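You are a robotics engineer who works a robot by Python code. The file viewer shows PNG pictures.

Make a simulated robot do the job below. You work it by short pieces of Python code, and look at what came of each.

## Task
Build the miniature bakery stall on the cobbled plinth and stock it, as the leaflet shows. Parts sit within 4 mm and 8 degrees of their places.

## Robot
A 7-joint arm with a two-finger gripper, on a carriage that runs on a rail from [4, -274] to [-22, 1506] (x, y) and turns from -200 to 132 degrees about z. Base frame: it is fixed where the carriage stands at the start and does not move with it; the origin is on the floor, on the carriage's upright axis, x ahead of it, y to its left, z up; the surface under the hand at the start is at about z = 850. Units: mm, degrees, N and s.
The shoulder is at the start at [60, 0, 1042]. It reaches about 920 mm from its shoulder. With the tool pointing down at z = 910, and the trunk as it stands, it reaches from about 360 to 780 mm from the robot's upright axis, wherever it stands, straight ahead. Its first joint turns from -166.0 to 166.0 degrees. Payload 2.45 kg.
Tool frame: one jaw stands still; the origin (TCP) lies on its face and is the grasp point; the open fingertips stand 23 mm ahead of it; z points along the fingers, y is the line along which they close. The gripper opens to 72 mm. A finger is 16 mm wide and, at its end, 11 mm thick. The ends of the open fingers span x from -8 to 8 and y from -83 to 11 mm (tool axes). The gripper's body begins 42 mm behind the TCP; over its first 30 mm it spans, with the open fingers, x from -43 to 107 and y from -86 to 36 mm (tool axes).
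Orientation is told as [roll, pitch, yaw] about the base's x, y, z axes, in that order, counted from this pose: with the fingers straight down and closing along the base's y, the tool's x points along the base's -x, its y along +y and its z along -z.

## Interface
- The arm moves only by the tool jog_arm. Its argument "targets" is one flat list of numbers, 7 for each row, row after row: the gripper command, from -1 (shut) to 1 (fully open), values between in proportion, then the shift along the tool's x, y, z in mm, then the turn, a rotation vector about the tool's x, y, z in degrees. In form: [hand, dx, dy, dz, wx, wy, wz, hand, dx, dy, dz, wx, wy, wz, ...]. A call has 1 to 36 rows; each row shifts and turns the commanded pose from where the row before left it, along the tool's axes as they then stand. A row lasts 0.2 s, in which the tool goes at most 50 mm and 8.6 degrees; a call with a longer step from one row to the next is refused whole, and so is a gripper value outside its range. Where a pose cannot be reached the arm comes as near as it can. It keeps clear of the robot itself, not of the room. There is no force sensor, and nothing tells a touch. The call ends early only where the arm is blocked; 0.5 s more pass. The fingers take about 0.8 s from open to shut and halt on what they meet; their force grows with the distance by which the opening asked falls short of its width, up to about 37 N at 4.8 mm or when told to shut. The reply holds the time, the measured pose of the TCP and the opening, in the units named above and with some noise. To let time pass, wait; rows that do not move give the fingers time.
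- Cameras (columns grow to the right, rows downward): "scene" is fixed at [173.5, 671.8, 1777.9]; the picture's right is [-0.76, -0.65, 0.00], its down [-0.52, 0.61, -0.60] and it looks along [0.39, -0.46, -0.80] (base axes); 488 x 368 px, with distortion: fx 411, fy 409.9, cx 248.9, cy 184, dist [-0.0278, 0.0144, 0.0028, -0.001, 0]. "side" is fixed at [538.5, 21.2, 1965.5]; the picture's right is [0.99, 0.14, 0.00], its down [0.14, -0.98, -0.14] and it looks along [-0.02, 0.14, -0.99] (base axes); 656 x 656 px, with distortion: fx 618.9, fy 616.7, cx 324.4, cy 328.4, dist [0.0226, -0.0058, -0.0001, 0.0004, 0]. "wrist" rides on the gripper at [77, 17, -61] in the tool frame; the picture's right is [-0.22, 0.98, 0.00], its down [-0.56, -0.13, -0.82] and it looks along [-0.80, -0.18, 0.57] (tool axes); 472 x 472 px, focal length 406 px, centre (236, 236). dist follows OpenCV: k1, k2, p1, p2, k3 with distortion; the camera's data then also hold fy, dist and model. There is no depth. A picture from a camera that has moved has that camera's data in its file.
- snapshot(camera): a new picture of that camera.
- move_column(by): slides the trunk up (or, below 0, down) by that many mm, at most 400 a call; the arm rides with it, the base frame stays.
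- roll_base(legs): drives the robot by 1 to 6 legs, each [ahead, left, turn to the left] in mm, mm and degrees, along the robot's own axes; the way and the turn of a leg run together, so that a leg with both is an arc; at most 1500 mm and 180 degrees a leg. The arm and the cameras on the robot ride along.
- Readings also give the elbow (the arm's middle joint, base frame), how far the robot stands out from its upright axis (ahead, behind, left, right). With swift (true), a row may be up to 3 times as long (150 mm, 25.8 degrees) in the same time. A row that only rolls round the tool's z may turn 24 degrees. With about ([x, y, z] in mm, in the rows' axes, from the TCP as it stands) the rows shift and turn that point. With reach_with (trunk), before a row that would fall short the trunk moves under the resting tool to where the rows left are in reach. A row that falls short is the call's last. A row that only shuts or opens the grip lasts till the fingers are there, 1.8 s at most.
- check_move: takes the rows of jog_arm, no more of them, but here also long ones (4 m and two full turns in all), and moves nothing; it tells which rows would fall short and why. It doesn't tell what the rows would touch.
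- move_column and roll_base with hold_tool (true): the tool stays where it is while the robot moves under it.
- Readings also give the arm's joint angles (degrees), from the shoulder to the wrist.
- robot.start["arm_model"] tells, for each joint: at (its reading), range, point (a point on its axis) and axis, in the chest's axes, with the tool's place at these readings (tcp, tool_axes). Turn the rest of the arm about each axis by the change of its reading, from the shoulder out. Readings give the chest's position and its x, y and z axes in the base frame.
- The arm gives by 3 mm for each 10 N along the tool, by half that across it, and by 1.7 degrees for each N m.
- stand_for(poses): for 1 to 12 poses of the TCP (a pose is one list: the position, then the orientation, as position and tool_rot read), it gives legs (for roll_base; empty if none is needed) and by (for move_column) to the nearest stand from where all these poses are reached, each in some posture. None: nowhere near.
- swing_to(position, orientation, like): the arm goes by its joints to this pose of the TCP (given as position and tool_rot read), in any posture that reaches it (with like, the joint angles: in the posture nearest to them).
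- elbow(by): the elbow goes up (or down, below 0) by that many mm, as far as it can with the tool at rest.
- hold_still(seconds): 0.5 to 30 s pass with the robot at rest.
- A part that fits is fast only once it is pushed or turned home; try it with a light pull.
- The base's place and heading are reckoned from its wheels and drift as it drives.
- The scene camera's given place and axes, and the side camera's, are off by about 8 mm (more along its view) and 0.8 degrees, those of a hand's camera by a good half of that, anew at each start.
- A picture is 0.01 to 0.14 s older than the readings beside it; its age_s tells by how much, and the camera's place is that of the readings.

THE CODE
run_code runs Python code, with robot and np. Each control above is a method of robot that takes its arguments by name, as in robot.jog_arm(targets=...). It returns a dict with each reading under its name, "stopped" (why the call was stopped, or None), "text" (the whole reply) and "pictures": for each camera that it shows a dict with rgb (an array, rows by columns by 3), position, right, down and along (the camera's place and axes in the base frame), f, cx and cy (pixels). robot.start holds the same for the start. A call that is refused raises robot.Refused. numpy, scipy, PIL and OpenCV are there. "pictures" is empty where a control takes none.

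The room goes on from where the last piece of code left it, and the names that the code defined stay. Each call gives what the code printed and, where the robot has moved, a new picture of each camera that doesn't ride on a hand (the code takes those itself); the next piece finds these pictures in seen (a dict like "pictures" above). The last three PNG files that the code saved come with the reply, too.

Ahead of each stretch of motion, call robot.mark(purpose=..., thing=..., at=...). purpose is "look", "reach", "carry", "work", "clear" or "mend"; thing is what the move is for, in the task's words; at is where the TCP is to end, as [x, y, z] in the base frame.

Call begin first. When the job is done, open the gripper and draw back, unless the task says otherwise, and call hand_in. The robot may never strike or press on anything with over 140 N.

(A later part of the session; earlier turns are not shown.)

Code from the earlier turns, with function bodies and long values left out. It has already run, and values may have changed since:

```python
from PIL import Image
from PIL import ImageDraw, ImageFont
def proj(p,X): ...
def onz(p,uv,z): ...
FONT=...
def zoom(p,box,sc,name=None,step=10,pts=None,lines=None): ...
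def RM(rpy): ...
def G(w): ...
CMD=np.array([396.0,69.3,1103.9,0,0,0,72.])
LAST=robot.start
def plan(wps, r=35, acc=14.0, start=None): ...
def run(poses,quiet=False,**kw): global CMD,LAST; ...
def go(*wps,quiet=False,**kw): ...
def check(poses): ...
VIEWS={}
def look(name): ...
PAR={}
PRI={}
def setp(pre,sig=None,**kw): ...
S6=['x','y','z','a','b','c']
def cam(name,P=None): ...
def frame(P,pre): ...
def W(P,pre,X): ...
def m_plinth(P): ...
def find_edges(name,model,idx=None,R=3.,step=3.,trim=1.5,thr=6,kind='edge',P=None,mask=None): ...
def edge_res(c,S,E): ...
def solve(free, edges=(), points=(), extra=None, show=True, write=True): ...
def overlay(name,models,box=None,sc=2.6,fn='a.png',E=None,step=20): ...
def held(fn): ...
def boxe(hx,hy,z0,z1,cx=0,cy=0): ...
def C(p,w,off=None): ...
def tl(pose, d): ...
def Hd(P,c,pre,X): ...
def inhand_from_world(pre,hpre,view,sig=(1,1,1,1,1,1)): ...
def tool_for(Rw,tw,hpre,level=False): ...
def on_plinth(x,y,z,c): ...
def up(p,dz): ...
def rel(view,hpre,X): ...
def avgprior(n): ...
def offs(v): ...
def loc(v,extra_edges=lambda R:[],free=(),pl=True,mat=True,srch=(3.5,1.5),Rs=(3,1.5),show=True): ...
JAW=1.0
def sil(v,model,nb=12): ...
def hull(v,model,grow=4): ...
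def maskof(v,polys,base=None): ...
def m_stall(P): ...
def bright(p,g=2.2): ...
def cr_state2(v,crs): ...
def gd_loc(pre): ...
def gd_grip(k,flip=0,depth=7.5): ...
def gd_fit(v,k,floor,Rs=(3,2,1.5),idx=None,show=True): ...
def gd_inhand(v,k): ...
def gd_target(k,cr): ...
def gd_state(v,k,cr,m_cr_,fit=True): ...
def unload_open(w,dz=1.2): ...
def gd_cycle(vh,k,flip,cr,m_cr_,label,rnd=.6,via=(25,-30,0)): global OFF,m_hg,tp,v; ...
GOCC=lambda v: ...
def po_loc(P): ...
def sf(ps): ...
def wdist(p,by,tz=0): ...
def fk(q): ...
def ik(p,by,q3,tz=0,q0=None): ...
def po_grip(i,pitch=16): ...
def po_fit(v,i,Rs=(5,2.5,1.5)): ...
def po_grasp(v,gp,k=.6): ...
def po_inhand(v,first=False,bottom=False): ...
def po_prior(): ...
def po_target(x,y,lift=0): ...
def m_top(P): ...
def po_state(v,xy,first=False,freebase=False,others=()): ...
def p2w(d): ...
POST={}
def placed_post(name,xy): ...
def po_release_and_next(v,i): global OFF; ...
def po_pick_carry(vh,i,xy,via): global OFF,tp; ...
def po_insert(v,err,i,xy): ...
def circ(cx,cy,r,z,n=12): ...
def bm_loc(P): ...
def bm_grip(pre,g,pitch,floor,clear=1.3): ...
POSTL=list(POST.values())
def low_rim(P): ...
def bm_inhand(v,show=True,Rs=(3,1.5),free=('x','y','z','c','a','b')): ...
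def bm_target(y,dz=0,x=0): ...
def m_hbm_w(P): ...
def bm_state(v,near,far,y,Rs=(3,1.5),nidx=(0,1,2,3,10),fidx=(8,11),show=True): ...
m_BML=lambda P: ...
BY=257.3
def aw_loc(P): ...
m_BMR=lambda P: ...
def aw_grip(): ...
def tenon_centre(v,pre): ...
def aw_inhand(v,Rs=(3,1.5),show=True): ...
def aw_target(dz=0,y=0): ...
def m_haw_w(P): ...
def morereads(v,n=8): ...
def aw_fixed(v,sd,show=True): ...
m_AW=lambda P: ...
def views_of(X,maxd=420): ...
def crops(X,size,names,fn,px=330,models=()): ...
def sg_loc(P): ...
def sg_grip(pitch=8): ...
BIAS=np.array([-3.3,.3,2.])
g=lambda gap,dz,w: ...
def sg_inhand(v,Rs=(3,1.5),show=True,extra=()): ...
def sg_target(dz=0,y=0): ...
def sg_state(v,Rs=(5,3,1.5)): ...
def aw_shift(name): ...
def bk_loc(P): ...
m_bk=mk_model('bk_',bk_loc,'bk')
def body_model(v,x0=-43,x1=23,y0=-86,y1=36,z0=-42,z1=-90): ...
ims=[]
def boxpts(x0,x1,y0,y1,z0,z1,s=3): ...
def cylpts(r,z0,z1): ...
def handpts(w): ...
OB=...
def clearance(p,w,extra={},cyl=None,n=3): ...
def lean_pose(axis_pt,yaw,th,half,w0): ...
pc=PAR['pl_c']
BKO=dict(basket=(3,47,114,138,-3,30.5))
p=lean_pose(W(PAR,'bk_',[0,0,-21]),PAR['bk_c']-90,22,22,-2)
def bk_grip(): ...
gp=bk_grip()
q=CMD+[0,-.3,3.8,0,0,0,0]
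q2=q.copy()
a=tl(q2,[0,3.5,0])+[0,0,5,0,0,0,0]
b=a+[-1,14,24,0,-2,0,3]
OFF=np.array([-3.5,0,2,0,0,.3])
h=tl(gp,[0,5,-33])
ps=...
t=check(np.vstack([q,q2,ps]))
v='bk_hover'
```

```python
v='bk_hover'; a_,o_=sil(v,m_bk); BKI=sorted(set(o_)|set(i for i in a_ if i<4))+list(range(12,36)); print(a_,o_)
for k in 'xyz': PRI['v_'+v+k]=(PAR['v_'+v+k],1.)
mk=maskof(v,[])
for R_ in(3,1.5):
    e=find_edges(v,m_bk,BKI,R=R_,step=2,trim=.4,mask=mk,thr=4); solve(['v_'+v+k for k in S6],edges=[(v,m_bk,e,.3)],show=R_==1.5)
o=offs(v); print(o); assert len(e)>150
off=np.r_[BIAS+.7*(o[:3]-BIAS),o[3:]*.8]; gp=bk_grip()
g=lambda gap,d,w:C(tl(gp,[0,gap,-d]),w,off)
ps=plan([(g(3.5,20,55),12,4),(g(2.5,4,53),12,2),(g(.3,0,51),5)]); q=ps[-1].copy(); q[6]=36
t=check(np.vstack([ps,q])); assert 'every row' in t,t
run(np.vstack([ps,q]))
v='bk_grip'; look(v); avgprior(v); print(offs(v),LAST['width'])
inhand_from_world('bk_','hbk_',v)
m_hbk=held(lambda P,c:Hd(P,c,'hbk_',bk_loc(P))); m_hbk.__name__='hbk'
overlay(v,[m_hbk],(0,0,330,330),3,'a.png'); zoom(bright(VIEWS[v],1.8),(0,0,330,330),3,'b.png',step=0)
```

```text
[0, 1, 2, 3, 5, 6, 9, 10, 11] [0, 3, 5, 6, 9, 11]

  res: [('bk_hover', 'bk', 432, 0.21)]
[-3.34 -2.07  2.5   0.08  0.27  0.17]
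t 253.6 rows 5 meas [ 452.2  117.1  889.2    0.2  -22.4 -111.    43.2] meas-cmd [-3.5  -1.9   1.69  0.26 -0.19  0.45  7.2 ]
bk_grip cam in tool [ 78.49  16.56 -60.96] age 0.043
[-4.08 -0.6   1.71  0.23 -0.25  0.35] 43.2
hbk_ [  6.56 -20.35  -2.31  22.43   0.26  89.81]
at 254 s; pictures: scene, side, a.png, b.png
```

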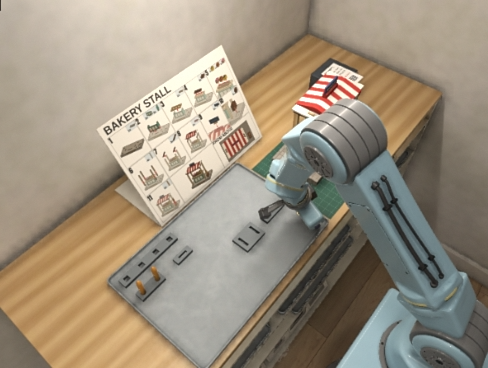

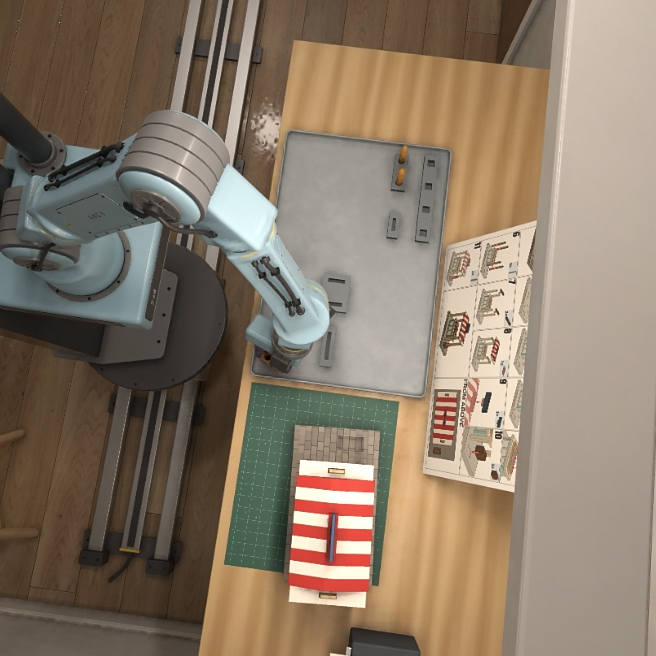

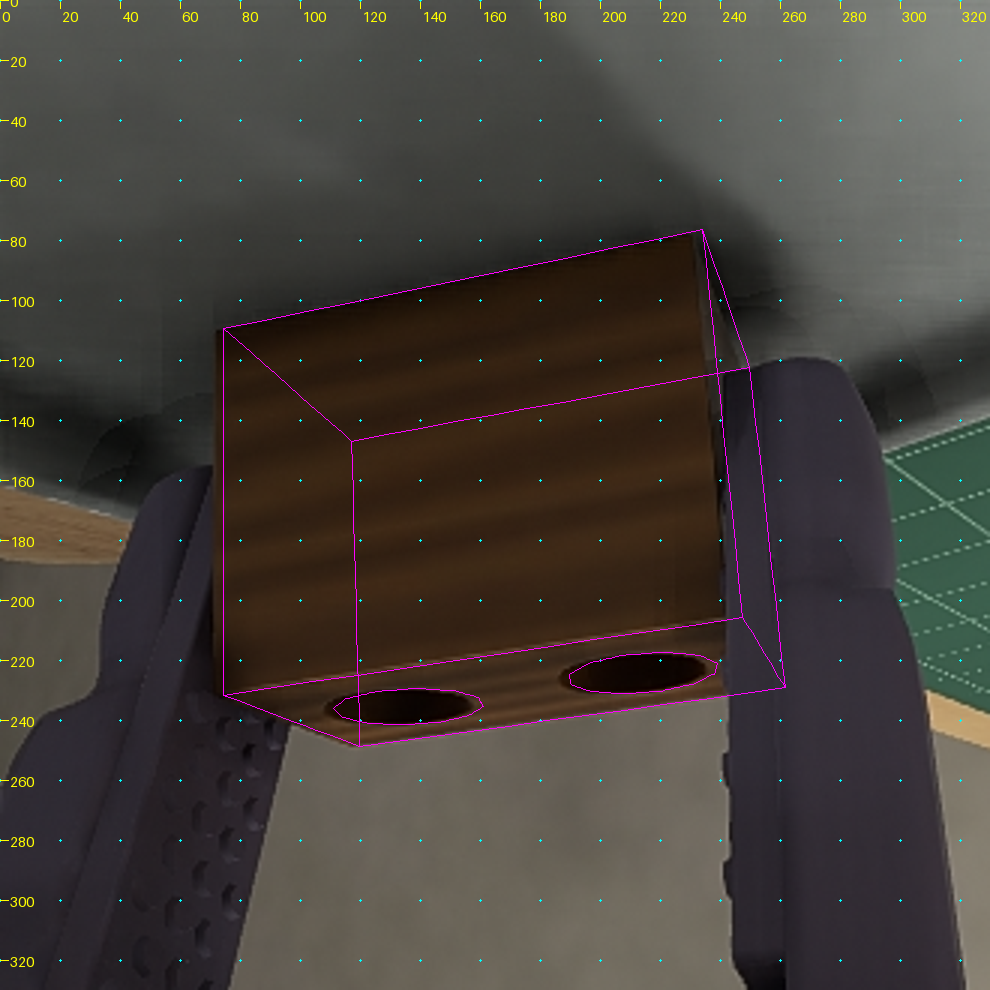

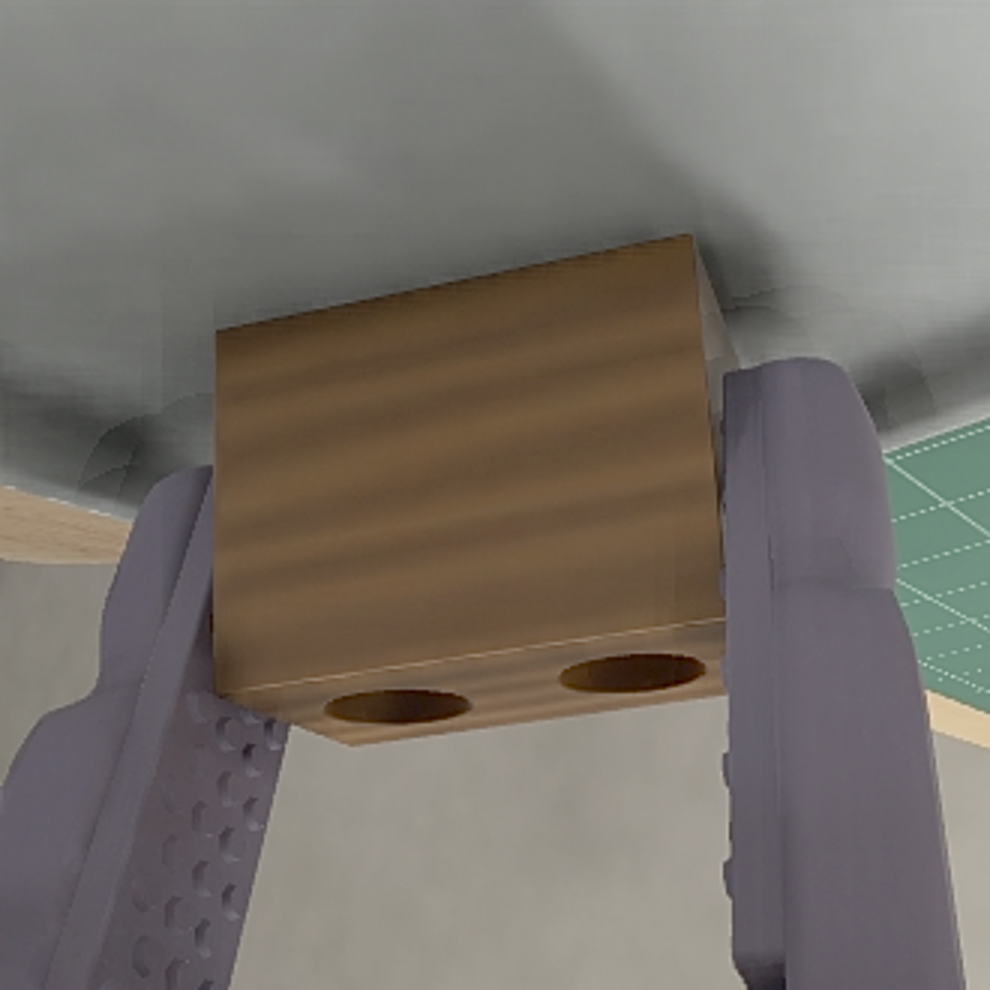

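```python
def bk_inhand(v,Rs=(3,1.5),show=True,bottom=True):
    mk=np.zeros((472,472),np.uint8); mk[122:,240:]=1; mk[160:,:72]=1
    for R_ in Rs:
        e=find_edges(v,m_hbk,[0,2,3,10,11]+([6,5] if bottom else [])+list(range(12,36)),R=R_,step=2,trim=.4,mask=mk,thr=3)
        solve(['hbk_*'],edges=[(v,m_hbk,e,.3)],show=show and R_==Rs[-1])
    return e
setp('hbk_',x=(6.5,1),y=(-21.1,.6),z=(-2.3,1),a=(22.4,.2),b=(.1,.3),c=(89.9,.3))
e=bk_inhand(v,(4,2.5,1.5)); overlay(v,[m_hbk],(50,50,280,270),4,'b.png',E=e)
res=np.median(np.abs(edge_res(cam(v),m_hbk(PAR,cam(v)),e))); assert res<.35,res
def bk_target(dz=0,y=0,x=0): return tool_for(*on_plinth(PAR['pl_bx']+x,PAR['pl_by']+y,34+dz,0),'hbk_')
tp=bk_target(-3.5); print(tp); OFF=np.array([-3.2,-.5,2,.1,0,.3])
ps=plan([(up(CMD,20),11,8),(CMD+[25,0,46,0,0,4,0],30,25),(C(bk_target(26,30,-14),36),36,20),(C(bk_target(10),36),13,3),(C(bk_target(4),36),6)])
t=check(ps); print(len(ps),t); print(np.round(ps[:,:3],0).tolist()); cl=min(clearance(p[:6]+OFF,44,n=1)[0] for p in ps); print(cl)
assert 'every row' in t and cl[0]>8
robot.mark(purpose='carry',thing='basket',at=list(map(float,tp[:3]))); run(ps)
v='bk_over'; look(v); avgprior(v); print(offs(v))
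overlay(v,[m_hbk,m_plinth]+POSTL,None,2,'a.png'); zoom(bright(VIEWS[v],1.4),(30,20,300,170),3.7,'c.png')
```

```text
hbk_x=6.59(0.06) hbk_y=-21.34(0.03) hbk_z=-2.44(0.05) hbk_a=22.35(0.07) hbk_b=0.07(0.08) hbk_c=89.94(0.11)
  res: [('bk_grip', 'hbk', 416, 0.16)]
[607.17   2.87 902.68   0.05 -22.35 -85.54]
11 every row is in reach
[[456.0, 119.0, 896.0], [458.0, 119.0, 909.0], [476.0, 118.0, 927.0], [503.0, 102.0, 933.0], [530.0, 81.0, 932.0], [557.0, 61.0, 931.0], [583.0, 40.0, 930.0], [598.0, 24.0, 925.0], [605.0, 13.0, 920.0], [610.0, 4.0, 914.0], [610.0, 3.0, 908.0]]
(13.4, 'fix', 'plinth')
t 256.2 rows 11 meas [607.6   1.5 908.5   0.1 -22.4 -85.3  43.2] meas-cmd [-2.77 -1.87  0.32  0.15 -0.05  0.54  7.2 ]
bk_over cam in tool [ 76.39  16.79 -61.96] age 0.028
[-3.32 -1.66  1.2   0.17 -0.11  0.4 ]
at 256 s; pictures: scene, side, b.png, a.png, c.png
```

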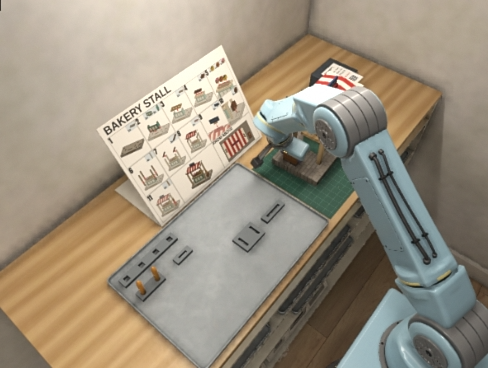

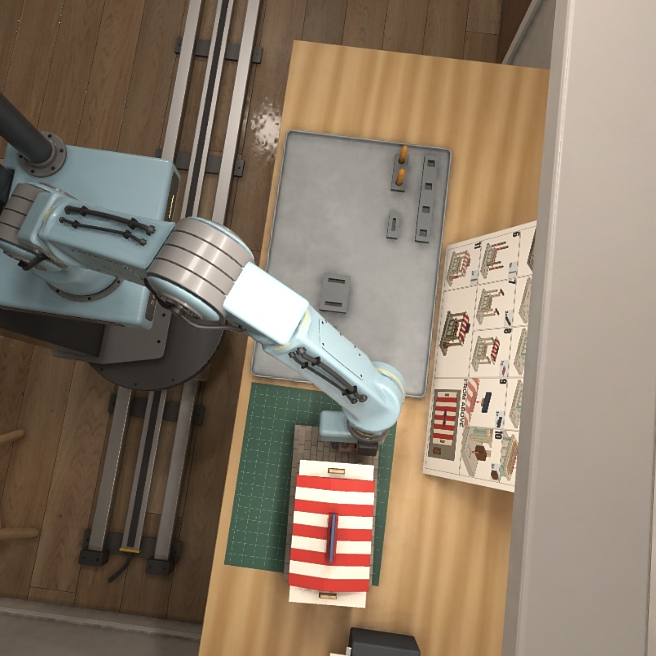

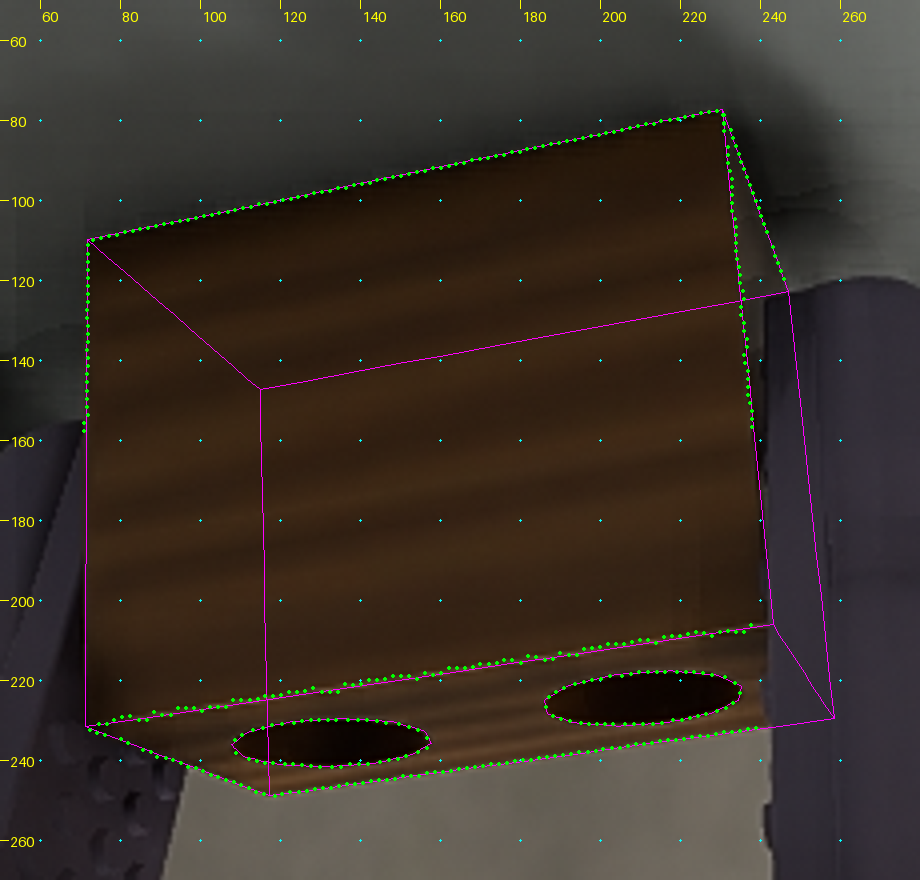

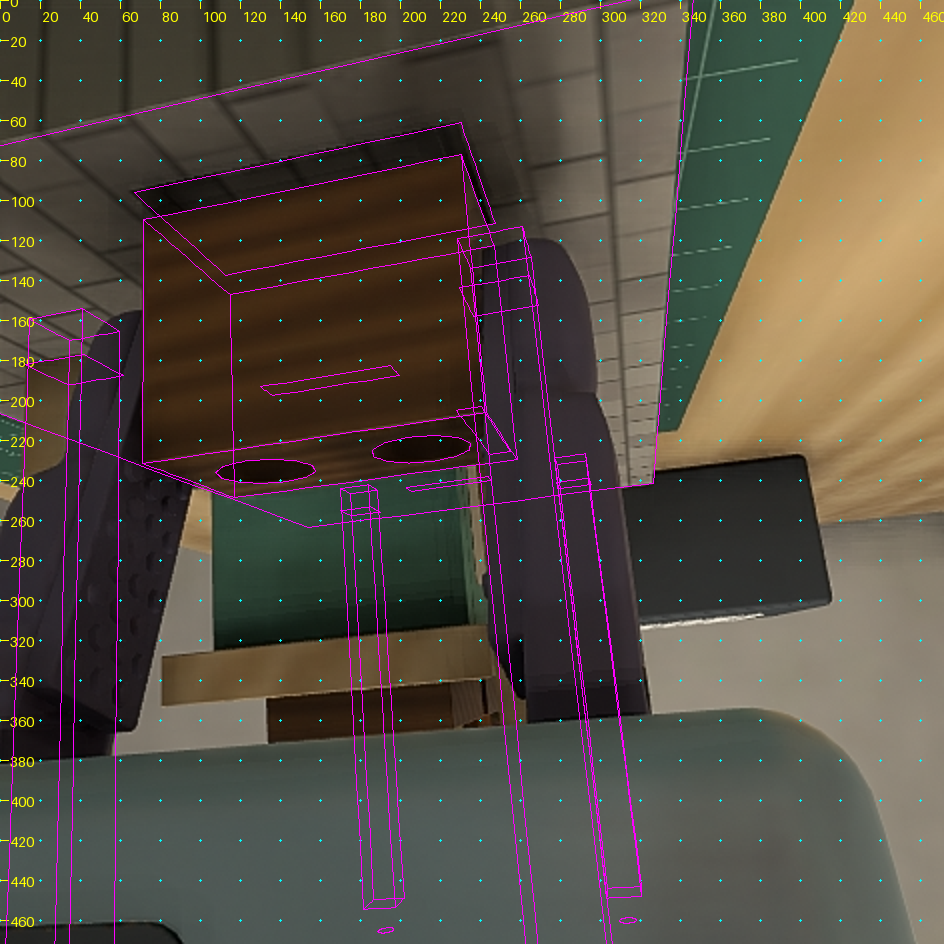

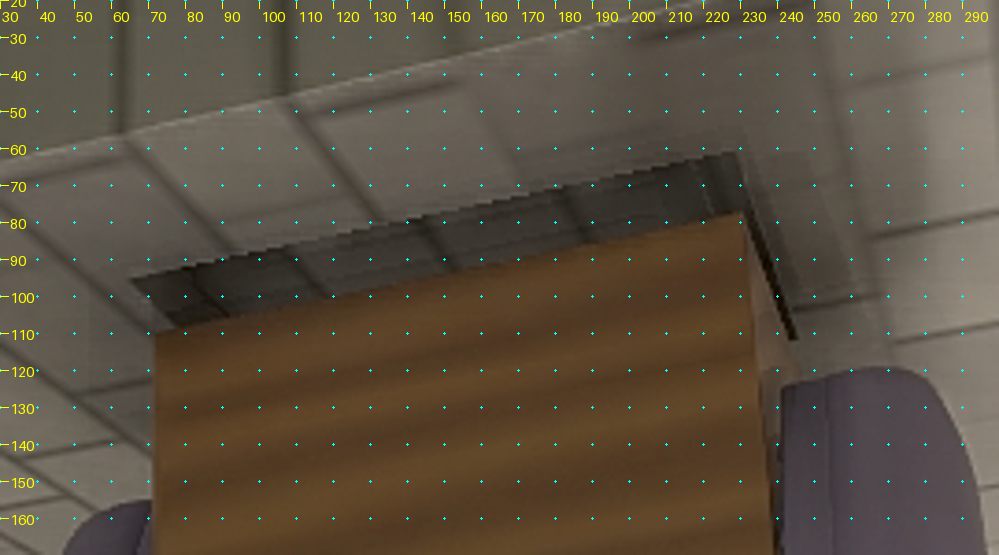

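```python
def bk_state(v,Rs=(4,1.5),show=True):
    e=bk_inhand(v,show=show,bottom=True)
    p=VIEWS[v]; p['occ']=[hull(v,m_hbk,1),hull(v,m_stall),hull(v,POST['FR'],2),hull(v,POST['BR'],2)]; p.pop('_m',None)
    for k in 'xyz': PRI['v_'+v+k]=(PRI['v_'+v+k][0],.8)
    ed,tp_=loc(v,Rs=Rs,show=show)
    X=rel(v,'hbk_',[[0,0,-34],[-22,-12,-34],[22,-12,-34],[22,12,-34],[-22,12,-34]])-[PAR['pl_bx'],PAR['pl_by'],0]
    yaw=np.degrees(np.arctan2(*(X[2]-X[1])[[1,0]])); print('err',X[0],'yaw %.2f'%yaw,'corner z',X[1:,2]); return X[0],yaw,np.vstack([x[2] for x in ed if len(x[2])])
err,yaw,E=bk_state(v)
c=cam(v); Rp,tp0=frame(PAR,'pl_'); print((onz(c,[[64.6,95.6],[228.7,60.8],[245.5,111.5]],tp0[2])-tp0)@Rp-[PAR['pl_bx'],PAR['pl_by'],0])
overlay(v,[m_hbk,m_plinth],(0,0,360,240),2.8,'a.png',E=E,step=0)
```

```text
hbk_x=6.62(0.07) hbk_y=-21.40(0.03) hbk_z=-2.50(0.05) hbk_a=22.50(0.08) hbk_b=0.08(0.09) hbk_c=89.84(0.13)
  res: [('bk_over', 'hbk', 407, 0.25)]

  res: [('bk_over', 'm_plinth', 250, 0.17), ('bk_over', 'm_mat', 27, 0.11)]
  tex 8 med px [0.35 0.57]
  true [607.71   1.1  909.28   0.01 -22.44 -85.41] true-cmd [-2.67 -2.27  1.11  0.06 -0.09  0.43] v [ 1.09 -0.25 -0.88  0.05  0.11  0.05] sd [0.04 0.07 0.06 0.03 0.04 0.04]
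err [ 0.35 -1.86  3.08] yaw 0.02 corner z [3.07 3.07 3.09 3.1 ]
[[-22.32  12.34   0.  ]
 [ 22.64  12.37   0.  ]
 [ 22.44 -12.44   0.  ]]
at 256 s; pictures: a.png
```

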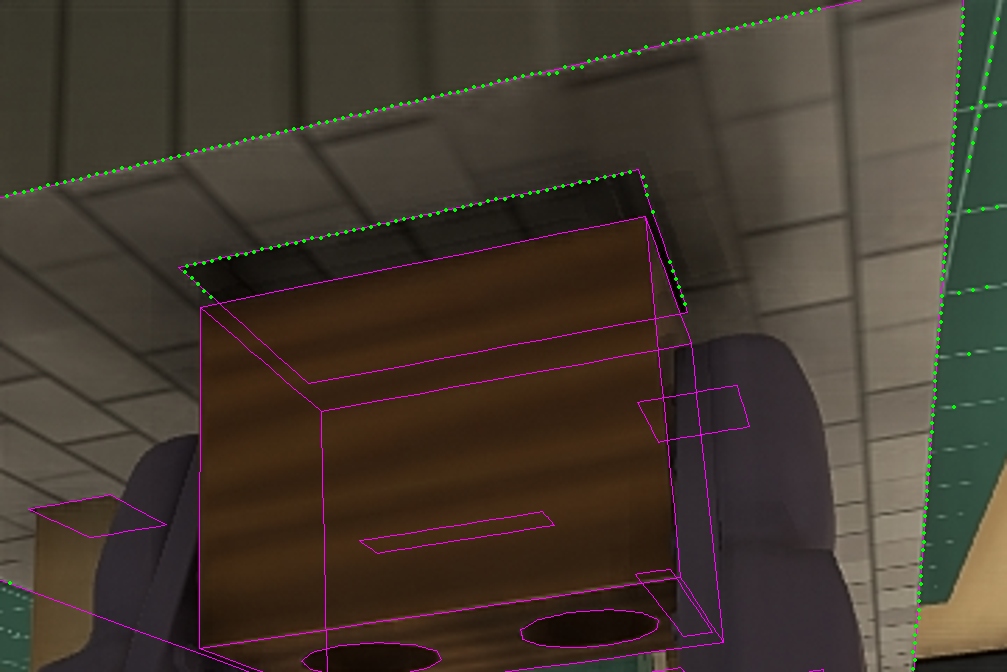

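```python
robot.mark(purpose='work',thing='basket',at=list(map(float,tp[:3])))
q=CMD.copy(); q[:2]+=-p2w(err-[.1,-.1,0])[:2]+.2*(offs(v)[:2]-np.array([-3.2,-1.])); q[2]-=2.0; go((q,2.5))
v='bk_over2'; look(v); avgprior(v); err,yaw,E=bk_state(v)
overlay(v,[m_hbk,m_plinth],(40,30,280,160),4,'a.png',E=E,step=0)
```

```text
t 256.8 rows 2 meas [607.2   4.5 908.6   0.1 -22.4 -85.4  43.2] meas-cmd [-2.9  -0.36  2.42  0.15 -0.05  0.44  7.2 ]
bk_over2 cam in tool [ 76.29  17.65 -59.97] age 0.029
hbk_x=6.61(0.07) hbk_y=-21.39(0.03) hbk_z=-2.49(0.05) hbk_a=22.51(0.08) hbk_b=0.07(0.09) hbk_c=89.87(0.12)
  res: [('bk_over2', 'hbk', 415, 0.24)]

  res: [('bk_over2', 'm_plinth', 258, 0.2), ('bk_over2', 'm_mat', 29, 0.05)]
  tex 8 med px [0.27 0.55]
  true [606.99   3.58 908.01   0.01 -22.45 -85.46] true-cmd [-3.1  -1.28  1.84  0.06 -0.1   0.38] v [-0.25 -0.   -0.37 -0.01  0.08  0.03] sd [0.04 0.1  0.08 0.03 0.04 0.04]
err [-0.17  0.69  1.82] yaw -0.01 corner z [1.81 1.8  1.82 1.83]
at 257 s; pictures: scene, side, a.png
```

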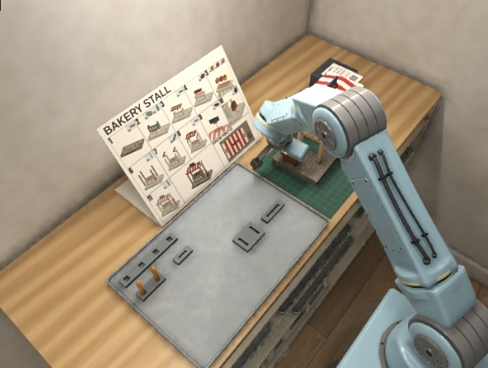

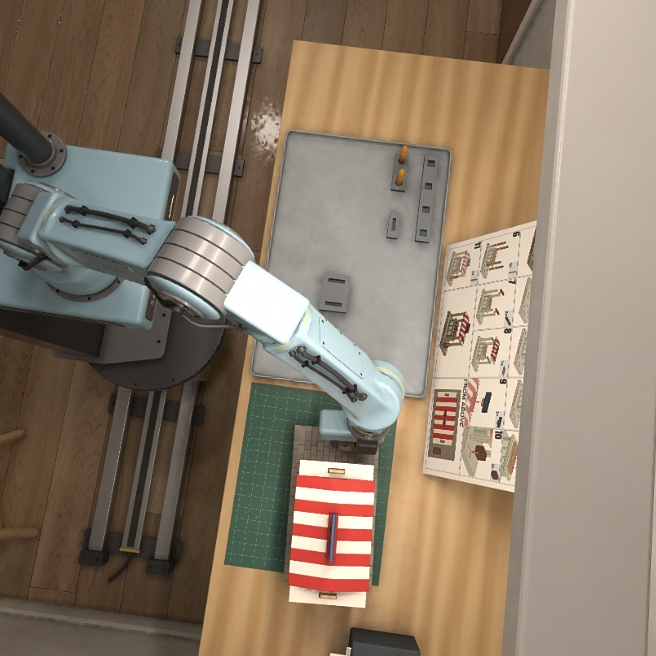

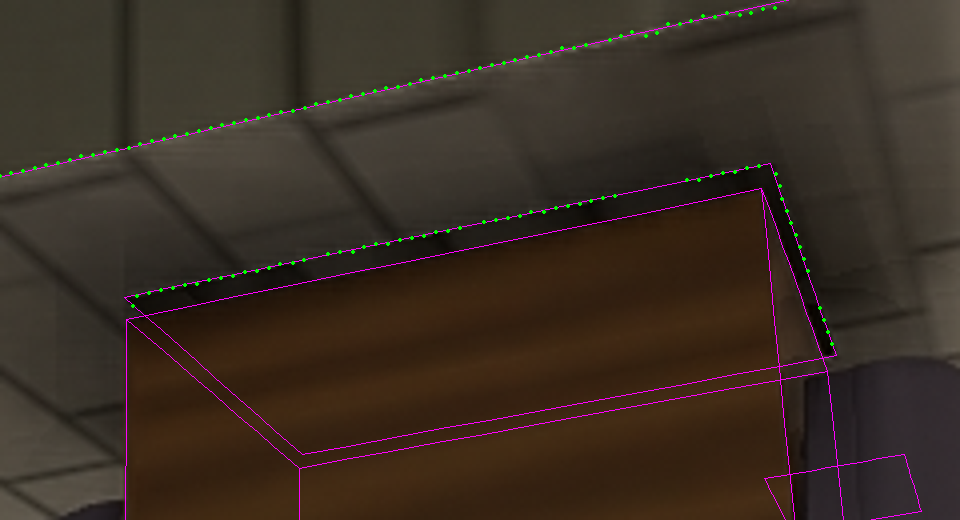

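```python
keep=dict(PAR)
setp('bn_',hl=(21.9,.15),hw=(11.9,.15),h=(33.8,.2),d=(11,.01),r=(6.5,.03))
mk=np.zeros((472,472),np.uint8); mk[122:,240:]=1; mk[160:,:72]=1
e=find_edges(v,m_hbk,[0,2,3,10,11,6,5]+list(range(12,36)),R=1.5,step=2,trim=.4,mask=mk,thr=3)
solve(['hbk_*','bn_*'],edges=[(v,m_hbk,e,.3)])
print(rel(v,'hbk_',[[0,0,-PAR['bn_h']]])-[PAR['pl_bx'],PAR['pl_by'],0])
PAR.update(bn_hl=21.89,bn_hw=11.92,bn_h=33.78,bn_d=11,bn_r=6.5); solve(['hbk_*'],edges=[(v,m_hbk,e,.3)])
print(rel(v,'hbk_',[[0,0,-33.9]])-[PAR['pl_bx'],PAR['pl_by'],0])
```

```text
bn_hl=21.98(0.06) bn_hw=11.83(0.07) bn_h=33.77(0.11) bn_d=11.00(0.01) bn_r=6.49(0.02) hbk_x=6.26(0.21) hbk_y=-21.28(0.10) hbk_z=-2.23(0.17) hbk_a=22.53(0.08) hbk_b=-0.02(0.09) hbk_c=90.02(0.13)
  res: [('bk_over2', 'hbk', 416, 0.21)]
[[-0.05  1.12  2.15]]
hbk_x=6.18(0.06) hbk_y=-21.20(0.03) hbk_z=-2.15(0.05) hbk_a=22.57(0.07) hbk_b=0.04(0.08) hbk_c=89.90(0.12)
  res: [('bk_over2', 'hbk', 416, 0.22)]
[[0.02 1.25 2.06]]
at 257 s; pictures: none, as the robot has not moved
```

```python
PAR.update(bn_hl=21.95,bn_hw=11.9,bn_h=33.82)
q=CMD.copy(); q[:3]+=p2w([.15,-1.05]); go((up(q,-.6),1.6,.2),(up(q,-4.2),3))
v='bk_in'; look(v); avgprior(v); e=bk_inhand(v,bottom=False)
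p=VIEWS[v]; p['occ']=[hull(v,m_hbk,3),hull(v,m_stall),hull(v,POST['FR'],2),hull(v,POST['BR'],2)]; p.pop('_m',None); loc(v,Rs=(4,1.5))
print(rel(v,'hbk_',[[0,0,-33.9],[-22,-12,-33.9],[22,-12,-33.9],[22,12,-33.9],[-22,12,-33.9]])-[PAR['pl_bx'],PAR['pl_by'],0])
overlay(v,[m_hbk,m_plinth],(40,30,280,160),4,'a.png',step=0); zoom(bright(VIEWS[v],1.8),(40,30,280,160),4,'b.png',step=0)
```

```text
t 257.5 rows 2 meas [607.5   2.8 904.9   0.2 -22.6 -85.5  43.2] meas-cmd [-2.83 -1.03  2.92  0.25 -0.25  0.34  7.2 ]
bk_in cam in tool [ 77.14  17.04 -62.27] age 0.046
hbk_x=6.33(0.14) hbk_y=-21.31(0.07) hbk_z=-2.28(0.11) hbk_a=22.55(0.08) hbk_b=0.11(0.14) hbk_c=89.85(0.20)
  res: [('bk_in', 'hbk', 316, 0.22)]

  res: [('bk_in', 'm_plinth', 194, 0.17), ('bk_in', 'm_mat', 31, 0.05)]
  tex 6 med px [0.13 0.41]
  true [607.95   2.26 905.77  -0.02 -22.48 -85.47] true-cmd [-2.38 -1.56  3.8   0.03 -0.13  0.37] v [ 1.28 -1.3  -0.56  0.03  0.03  0.1 ] sd [0.06 0.2  0.17 0.04 0.05 0.04]
[[  0.73  -0.34  -0.22]
 [-21.28 -12.33  -0.21]
 [ 22.72 -12.36  -0.26]
 [ 22.74  11.64  -0.23]
 [-21.26  11.67  -0.18]]
at 258 s; pictures: scene, side, a.png, b.png
```

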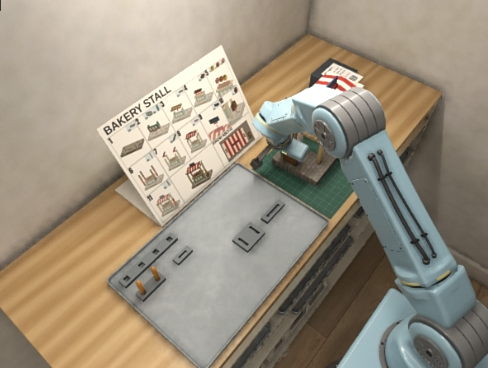

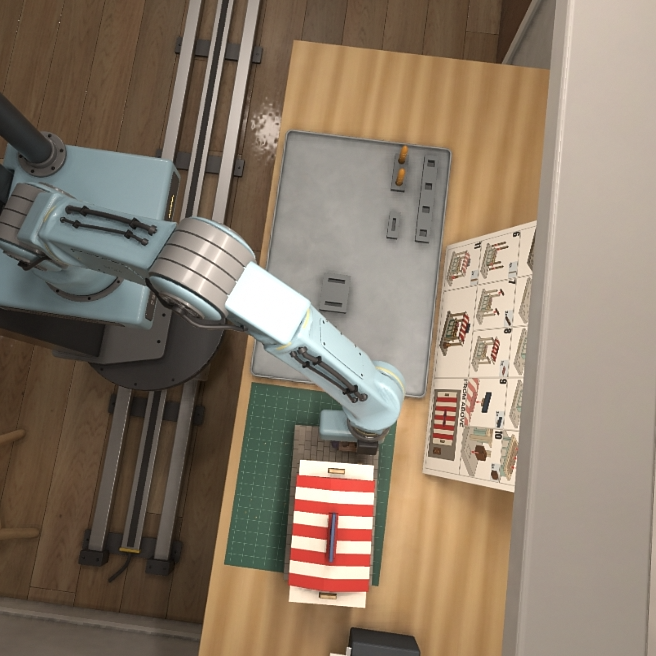

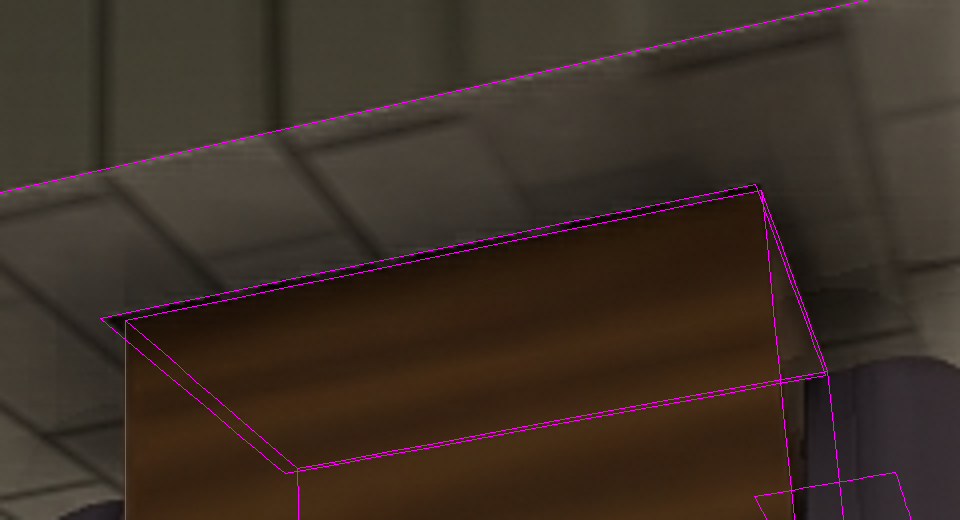

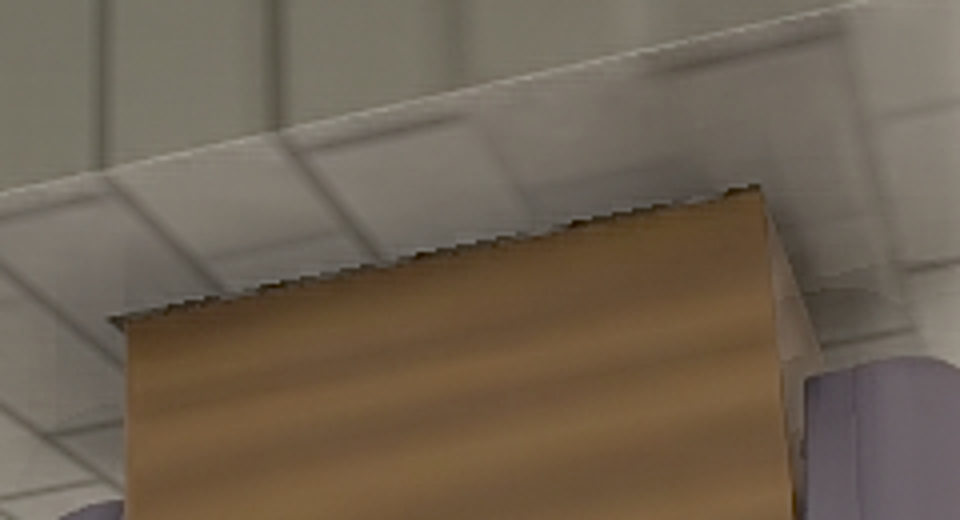

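```python
robot.mark(purpose='mend',thing='basket',at=list(map(float,tp[:3])))
q=CMD.copy(); q[:3]+=p2w([-1.0,.15]); q[2]+=.3; go((q,1.5))
def bk_chk(v):
    look(v); avgprior(v); e=bk_inhand(v,bottom=False)
    p=VIEWS[v]; p['occ']=[hull(v,m_hbk,3),hull(v,m_stall),hull(v,POST['FR'],2),hull(v,POST['BR'],2)]; p.pop('_m',None); loc(v,Rs=(4,1.5))
    X=rel(v,'hbk_',[[0,0,-33.9],[-22,-12,-33.9],[22,-12,-33.9],[22,12,-33.9],[-22,12,-33.9]])-[PAR['pl_bx'],PAR['pl_by'],0]; print(X)
    zoom(bright(VIEWS[v],1.8),(40,30,280,160),4,'b.png',step=0); return X
v='bk_in2'; X=bk_chk(v)
```

```text
t 257.9 rows 1 meas [607.4   2.8 904.9   0.3 -22.6 -85.5  43.2] meas-cmd [-1.92 -1.1   2.62  0.35 -0.25  0.34  7.2 ]
bk_in2 cam in tool [ 77.11  17.05 -62.34] age 0.046
hbk_x=6.38(0.14) hbk_y=-21.33(0.07) hbk_z=-2.32(0.11) hbk_a=22.55(0.08) hbk_b=0.13(0.14) hbk_c=89.84(0.20)
  res: [('bk_in2', 'hbk', 312, 0.21)]

  res: [('bk_in2', 'm_plinth', 195, 0.18), ('bk_in2', 'm_mat', 27, 0.07)]
  tex 6 med px [0.17 0.47]
  true [607.87   2.37 905.86   0.07 -22.51 -85.49] true-cmd [-1.45 -1.52  3.58  0.13 -0.16  0.35] v [ 1.29 -1.18 -0.53 -0.01  0.01  0.07] sd [0.07 0.22 0.18 0.04 0.05 0.04]
[[  0.69  -0.31  -0.18]
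 [-21.32 -12.29  -0.19]
 [ 22.68 -12.32  -0.19]
 [ 22.69  11.68  -0.17]
 [-21.31  11.71  -0.17]]
at 258 s; pictures: scene, side, b.png
```

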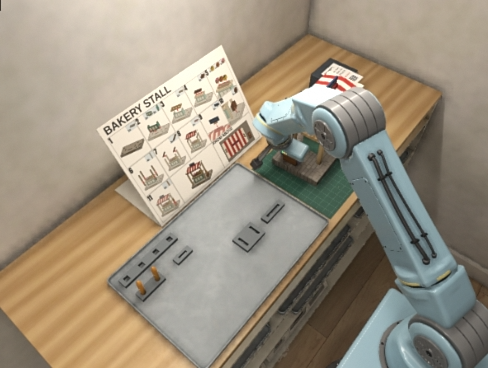

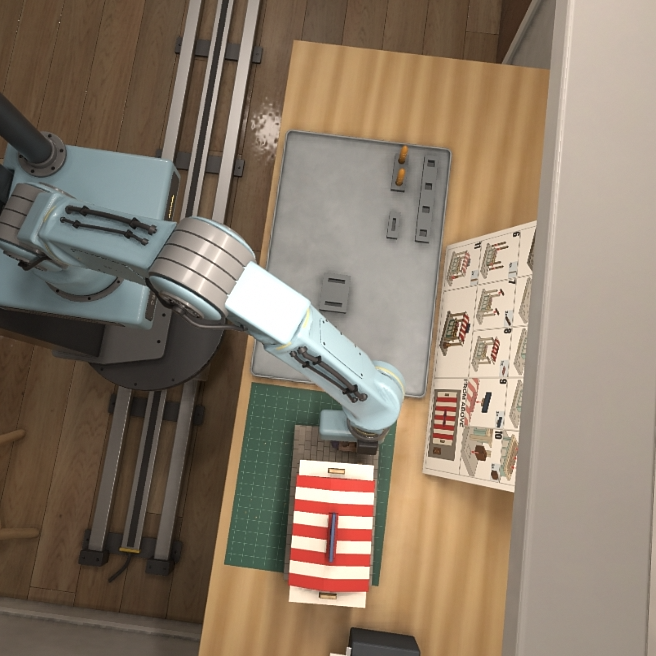

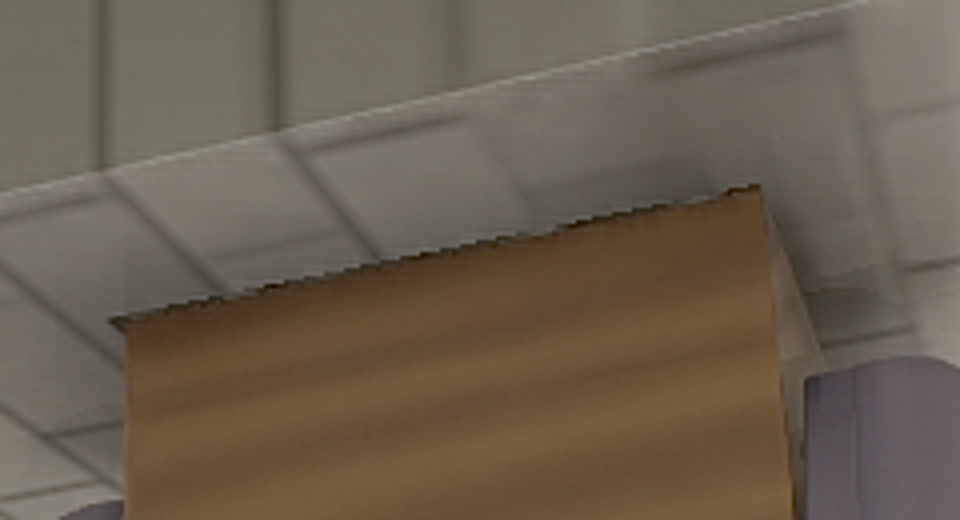

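```python
q=CMD.copy(); q[:3]+=p2w([-.3,.1]); q[2]+=1.0; go((q,1.5))
v='bk_in3'; X=bk_chk(v)
```

```text
t 258.2 rows 1 meas [607.3   2.8 904.9   0.2 -22.4 -85.4  43.2] meas-cmd [-1.71 -1.17  1.62  0.25 -0.05  0.44  7.2 ]
bk_in3 cam in tool [ 77.63  17.63 -62.22] age 0.046
hbk_x=6.43(0.14) hbk_y=-21.35(0.07) hbk_z=-2.36(0.11) hbk_a=22.56(0.08) hbk_b=0.16(0.14) hbk_c=89.80(0.19)
  res: [('bk_in3', 'hbk', 316, 0.2)]

  res: [('bk_in3', 'm_plinth', 196, 0.16), ('bk_in3', 'm_mat', 28, 0.08)]
  tex 6 med px [0.16 0.48]
  true [607.77   2.36 905.9    0.14 -22.47 -85.46] true-cmd [-1.25 -1.62  2.63  0.19 -0.12  0.38] v [ 0.5  -1.55 -0.54  0.08  0.02 -0.03] sd [0.07 0.22 0.18 0.04 0.05 0.04]
[[  0.59  -0.37  -0.18]
 [-21.42 -12.36  -0.22]
 [ 22.58 -12.38  -0.18]
 [ 22.59  11.62  -0.14]
 [-21.41  11.64  -0.18]]
at 258 s; pictures: scene, side, b.png
```

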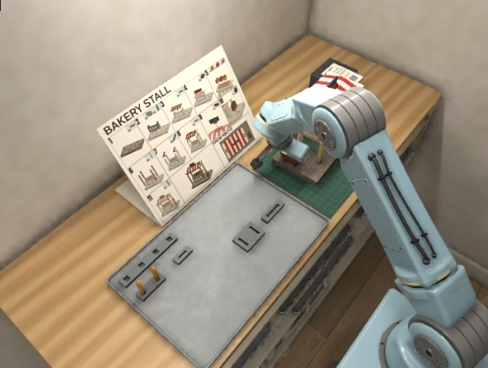

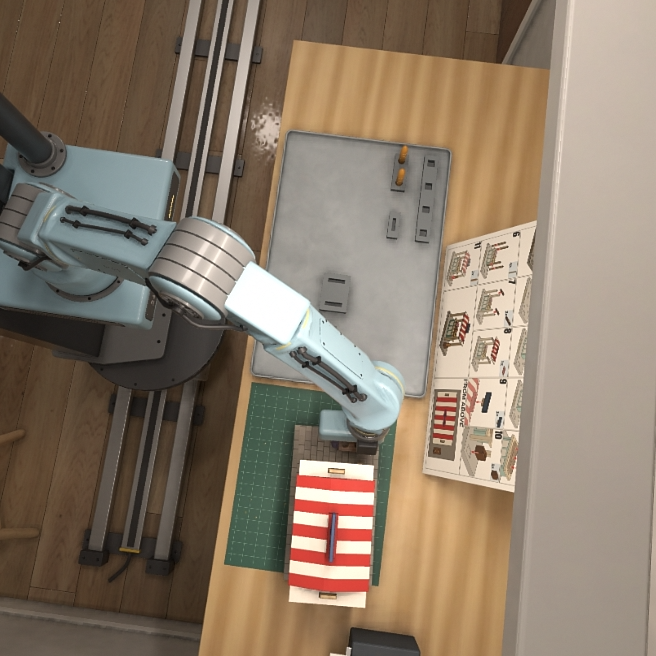

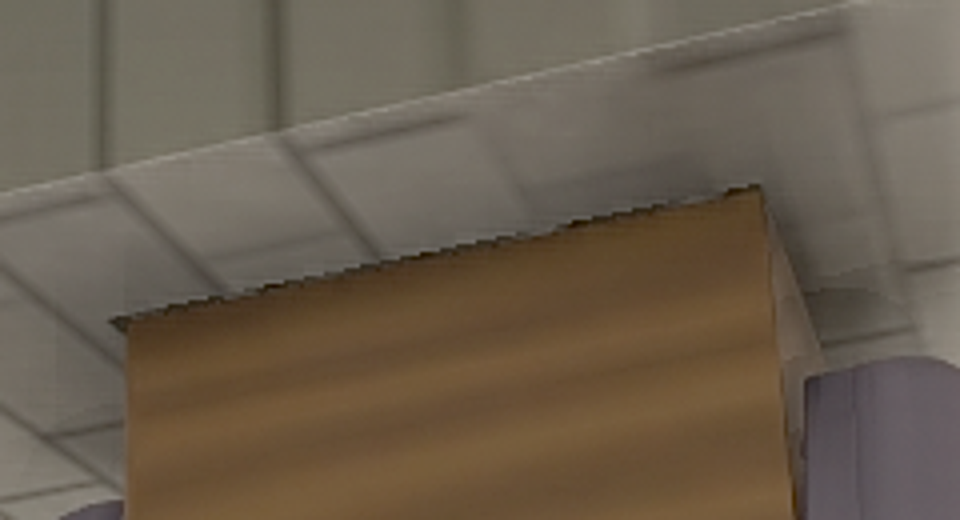

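```python
q=CMD.copy(); q[:3]+=p2w([-1.0,.1]); go((q,1.5))
v='bk_in4'; X=bk_chk(v)
```

```text
t 258.6 rows 1 meas [606.8   3.2 905.5   0.2 -22.4 -85.4  43.2] meas-cmd [-1.21 -0.8   2.22  0.25 -0.05  0.44  7.2 ]
bk_in4 cam in tool [ 77.1   17.74 -60.6 ] age 0.03
hbk_x=6.47(0.14) hbk_y=-21.36(0.07) hbk_z=-2.39(0.11) hbk_a=22.54(0.08) hbk_b=0.16(0.14) hbk_c=89.79(0.19)
  res: [('bk_in4', 'hbk', 318, 0.2)]

  res: [('bk_in4', 'm_plinth', 198, 0.17), ('bk_in4', 'm_mat', 24, 0.13)]
  tex 8 med px [0.14 0.4 ]
  true [606.75   2.19 905.63   0.14 -22.47 -85.49] true-cmd [-1.26 -1.81  2.36  0.19 -0.12  0.35] v [-0.1  -1.07  0.    0.02  0.13  0.05] sd [0.06 0.21 0.17 0.04 0.05 0.04]
[[ -0.46  -0.52  -0.47]
 [-22.47 -12.49  -0.5 ]
 [ 21.53 -12.54  -0.46]
 [ 21.56  11.46  -0.43]
 [-22.44  11.51  -0.47]]
at 259 s; pictures: scene, side, b.png
```

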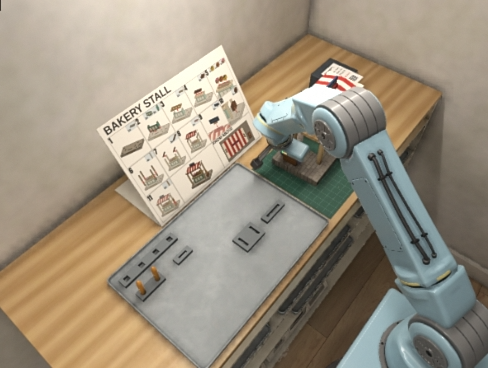

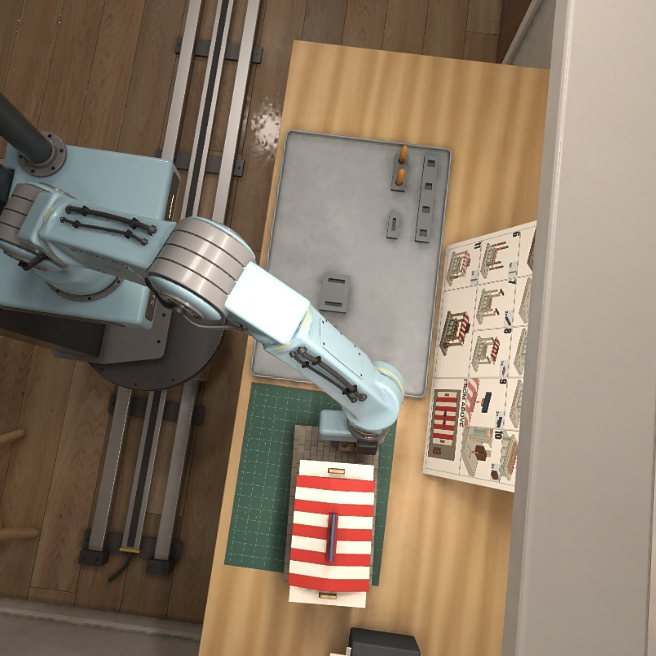

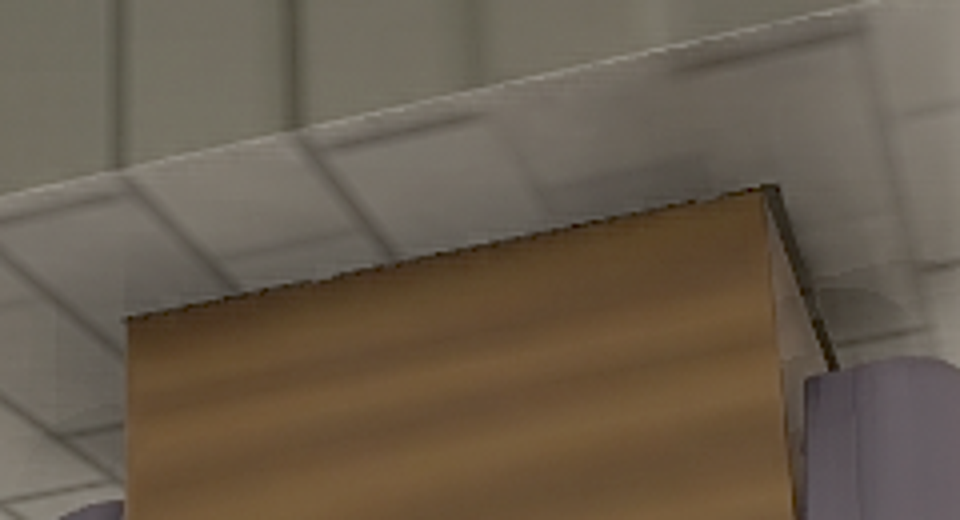

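```python
robot.mark(purpose='work',thing='basket',at=list(map(float,tp[:3])))
q=CMD.copy(); q[:3]+=p2w([.6,.3]); go((up(q,-.6),1.2,.2),(up(q,-5.5),3))
v='bk_seat'; X=bk_chk(v)
```

```text
t 259.4 rows 3 meas [607.6   2.5 901.8   0.2 -22.7 -85.5  43.2] meas-cmd [-0.98 -1.84  4.02  0.25 -0.35  0.34  7.2 ]
bk_seat cam in tool [ 77.95  15.95 -60.95] age 0.047
hbk_x=6.29(0.14) hbk_y=-21.30(0.07) hbk_z=-2.25(0.11) hbk_a=22.62(0.08) hbk_b=0.14(0.14) hbk_c=89.82(0.19)
  res: [('bk_seat', 'hbk', 306, 0.2)]

  res: [('bk_seat', 'm_plinth', 194, 0.18), ('bk_seat', 'm_mat', 34, 0.09)]
  tex 4 med px [0.22 0.58]
  true [606.78   2.46 901.22   0.04 -22.62 -85.47] true-cmd [-1.8  -1.88  3.44  0.09 -0.27  0.37] v [ 0.98 -0.9  -0.64  0.11  0.1   0.08] sd [0.07 0.19 0.15 0.04 0.05 0.04]
[[ -0.4   -0.06  -4.77]
 [-22.41 -12.04  -4.76]
 [ 21.59 -12.08  -4.78]
 [ 21.62  11.92  -4.79]
 [-22.38  11.96  -4.76]]
at 259 s; pictures: scene, side, b.png
```

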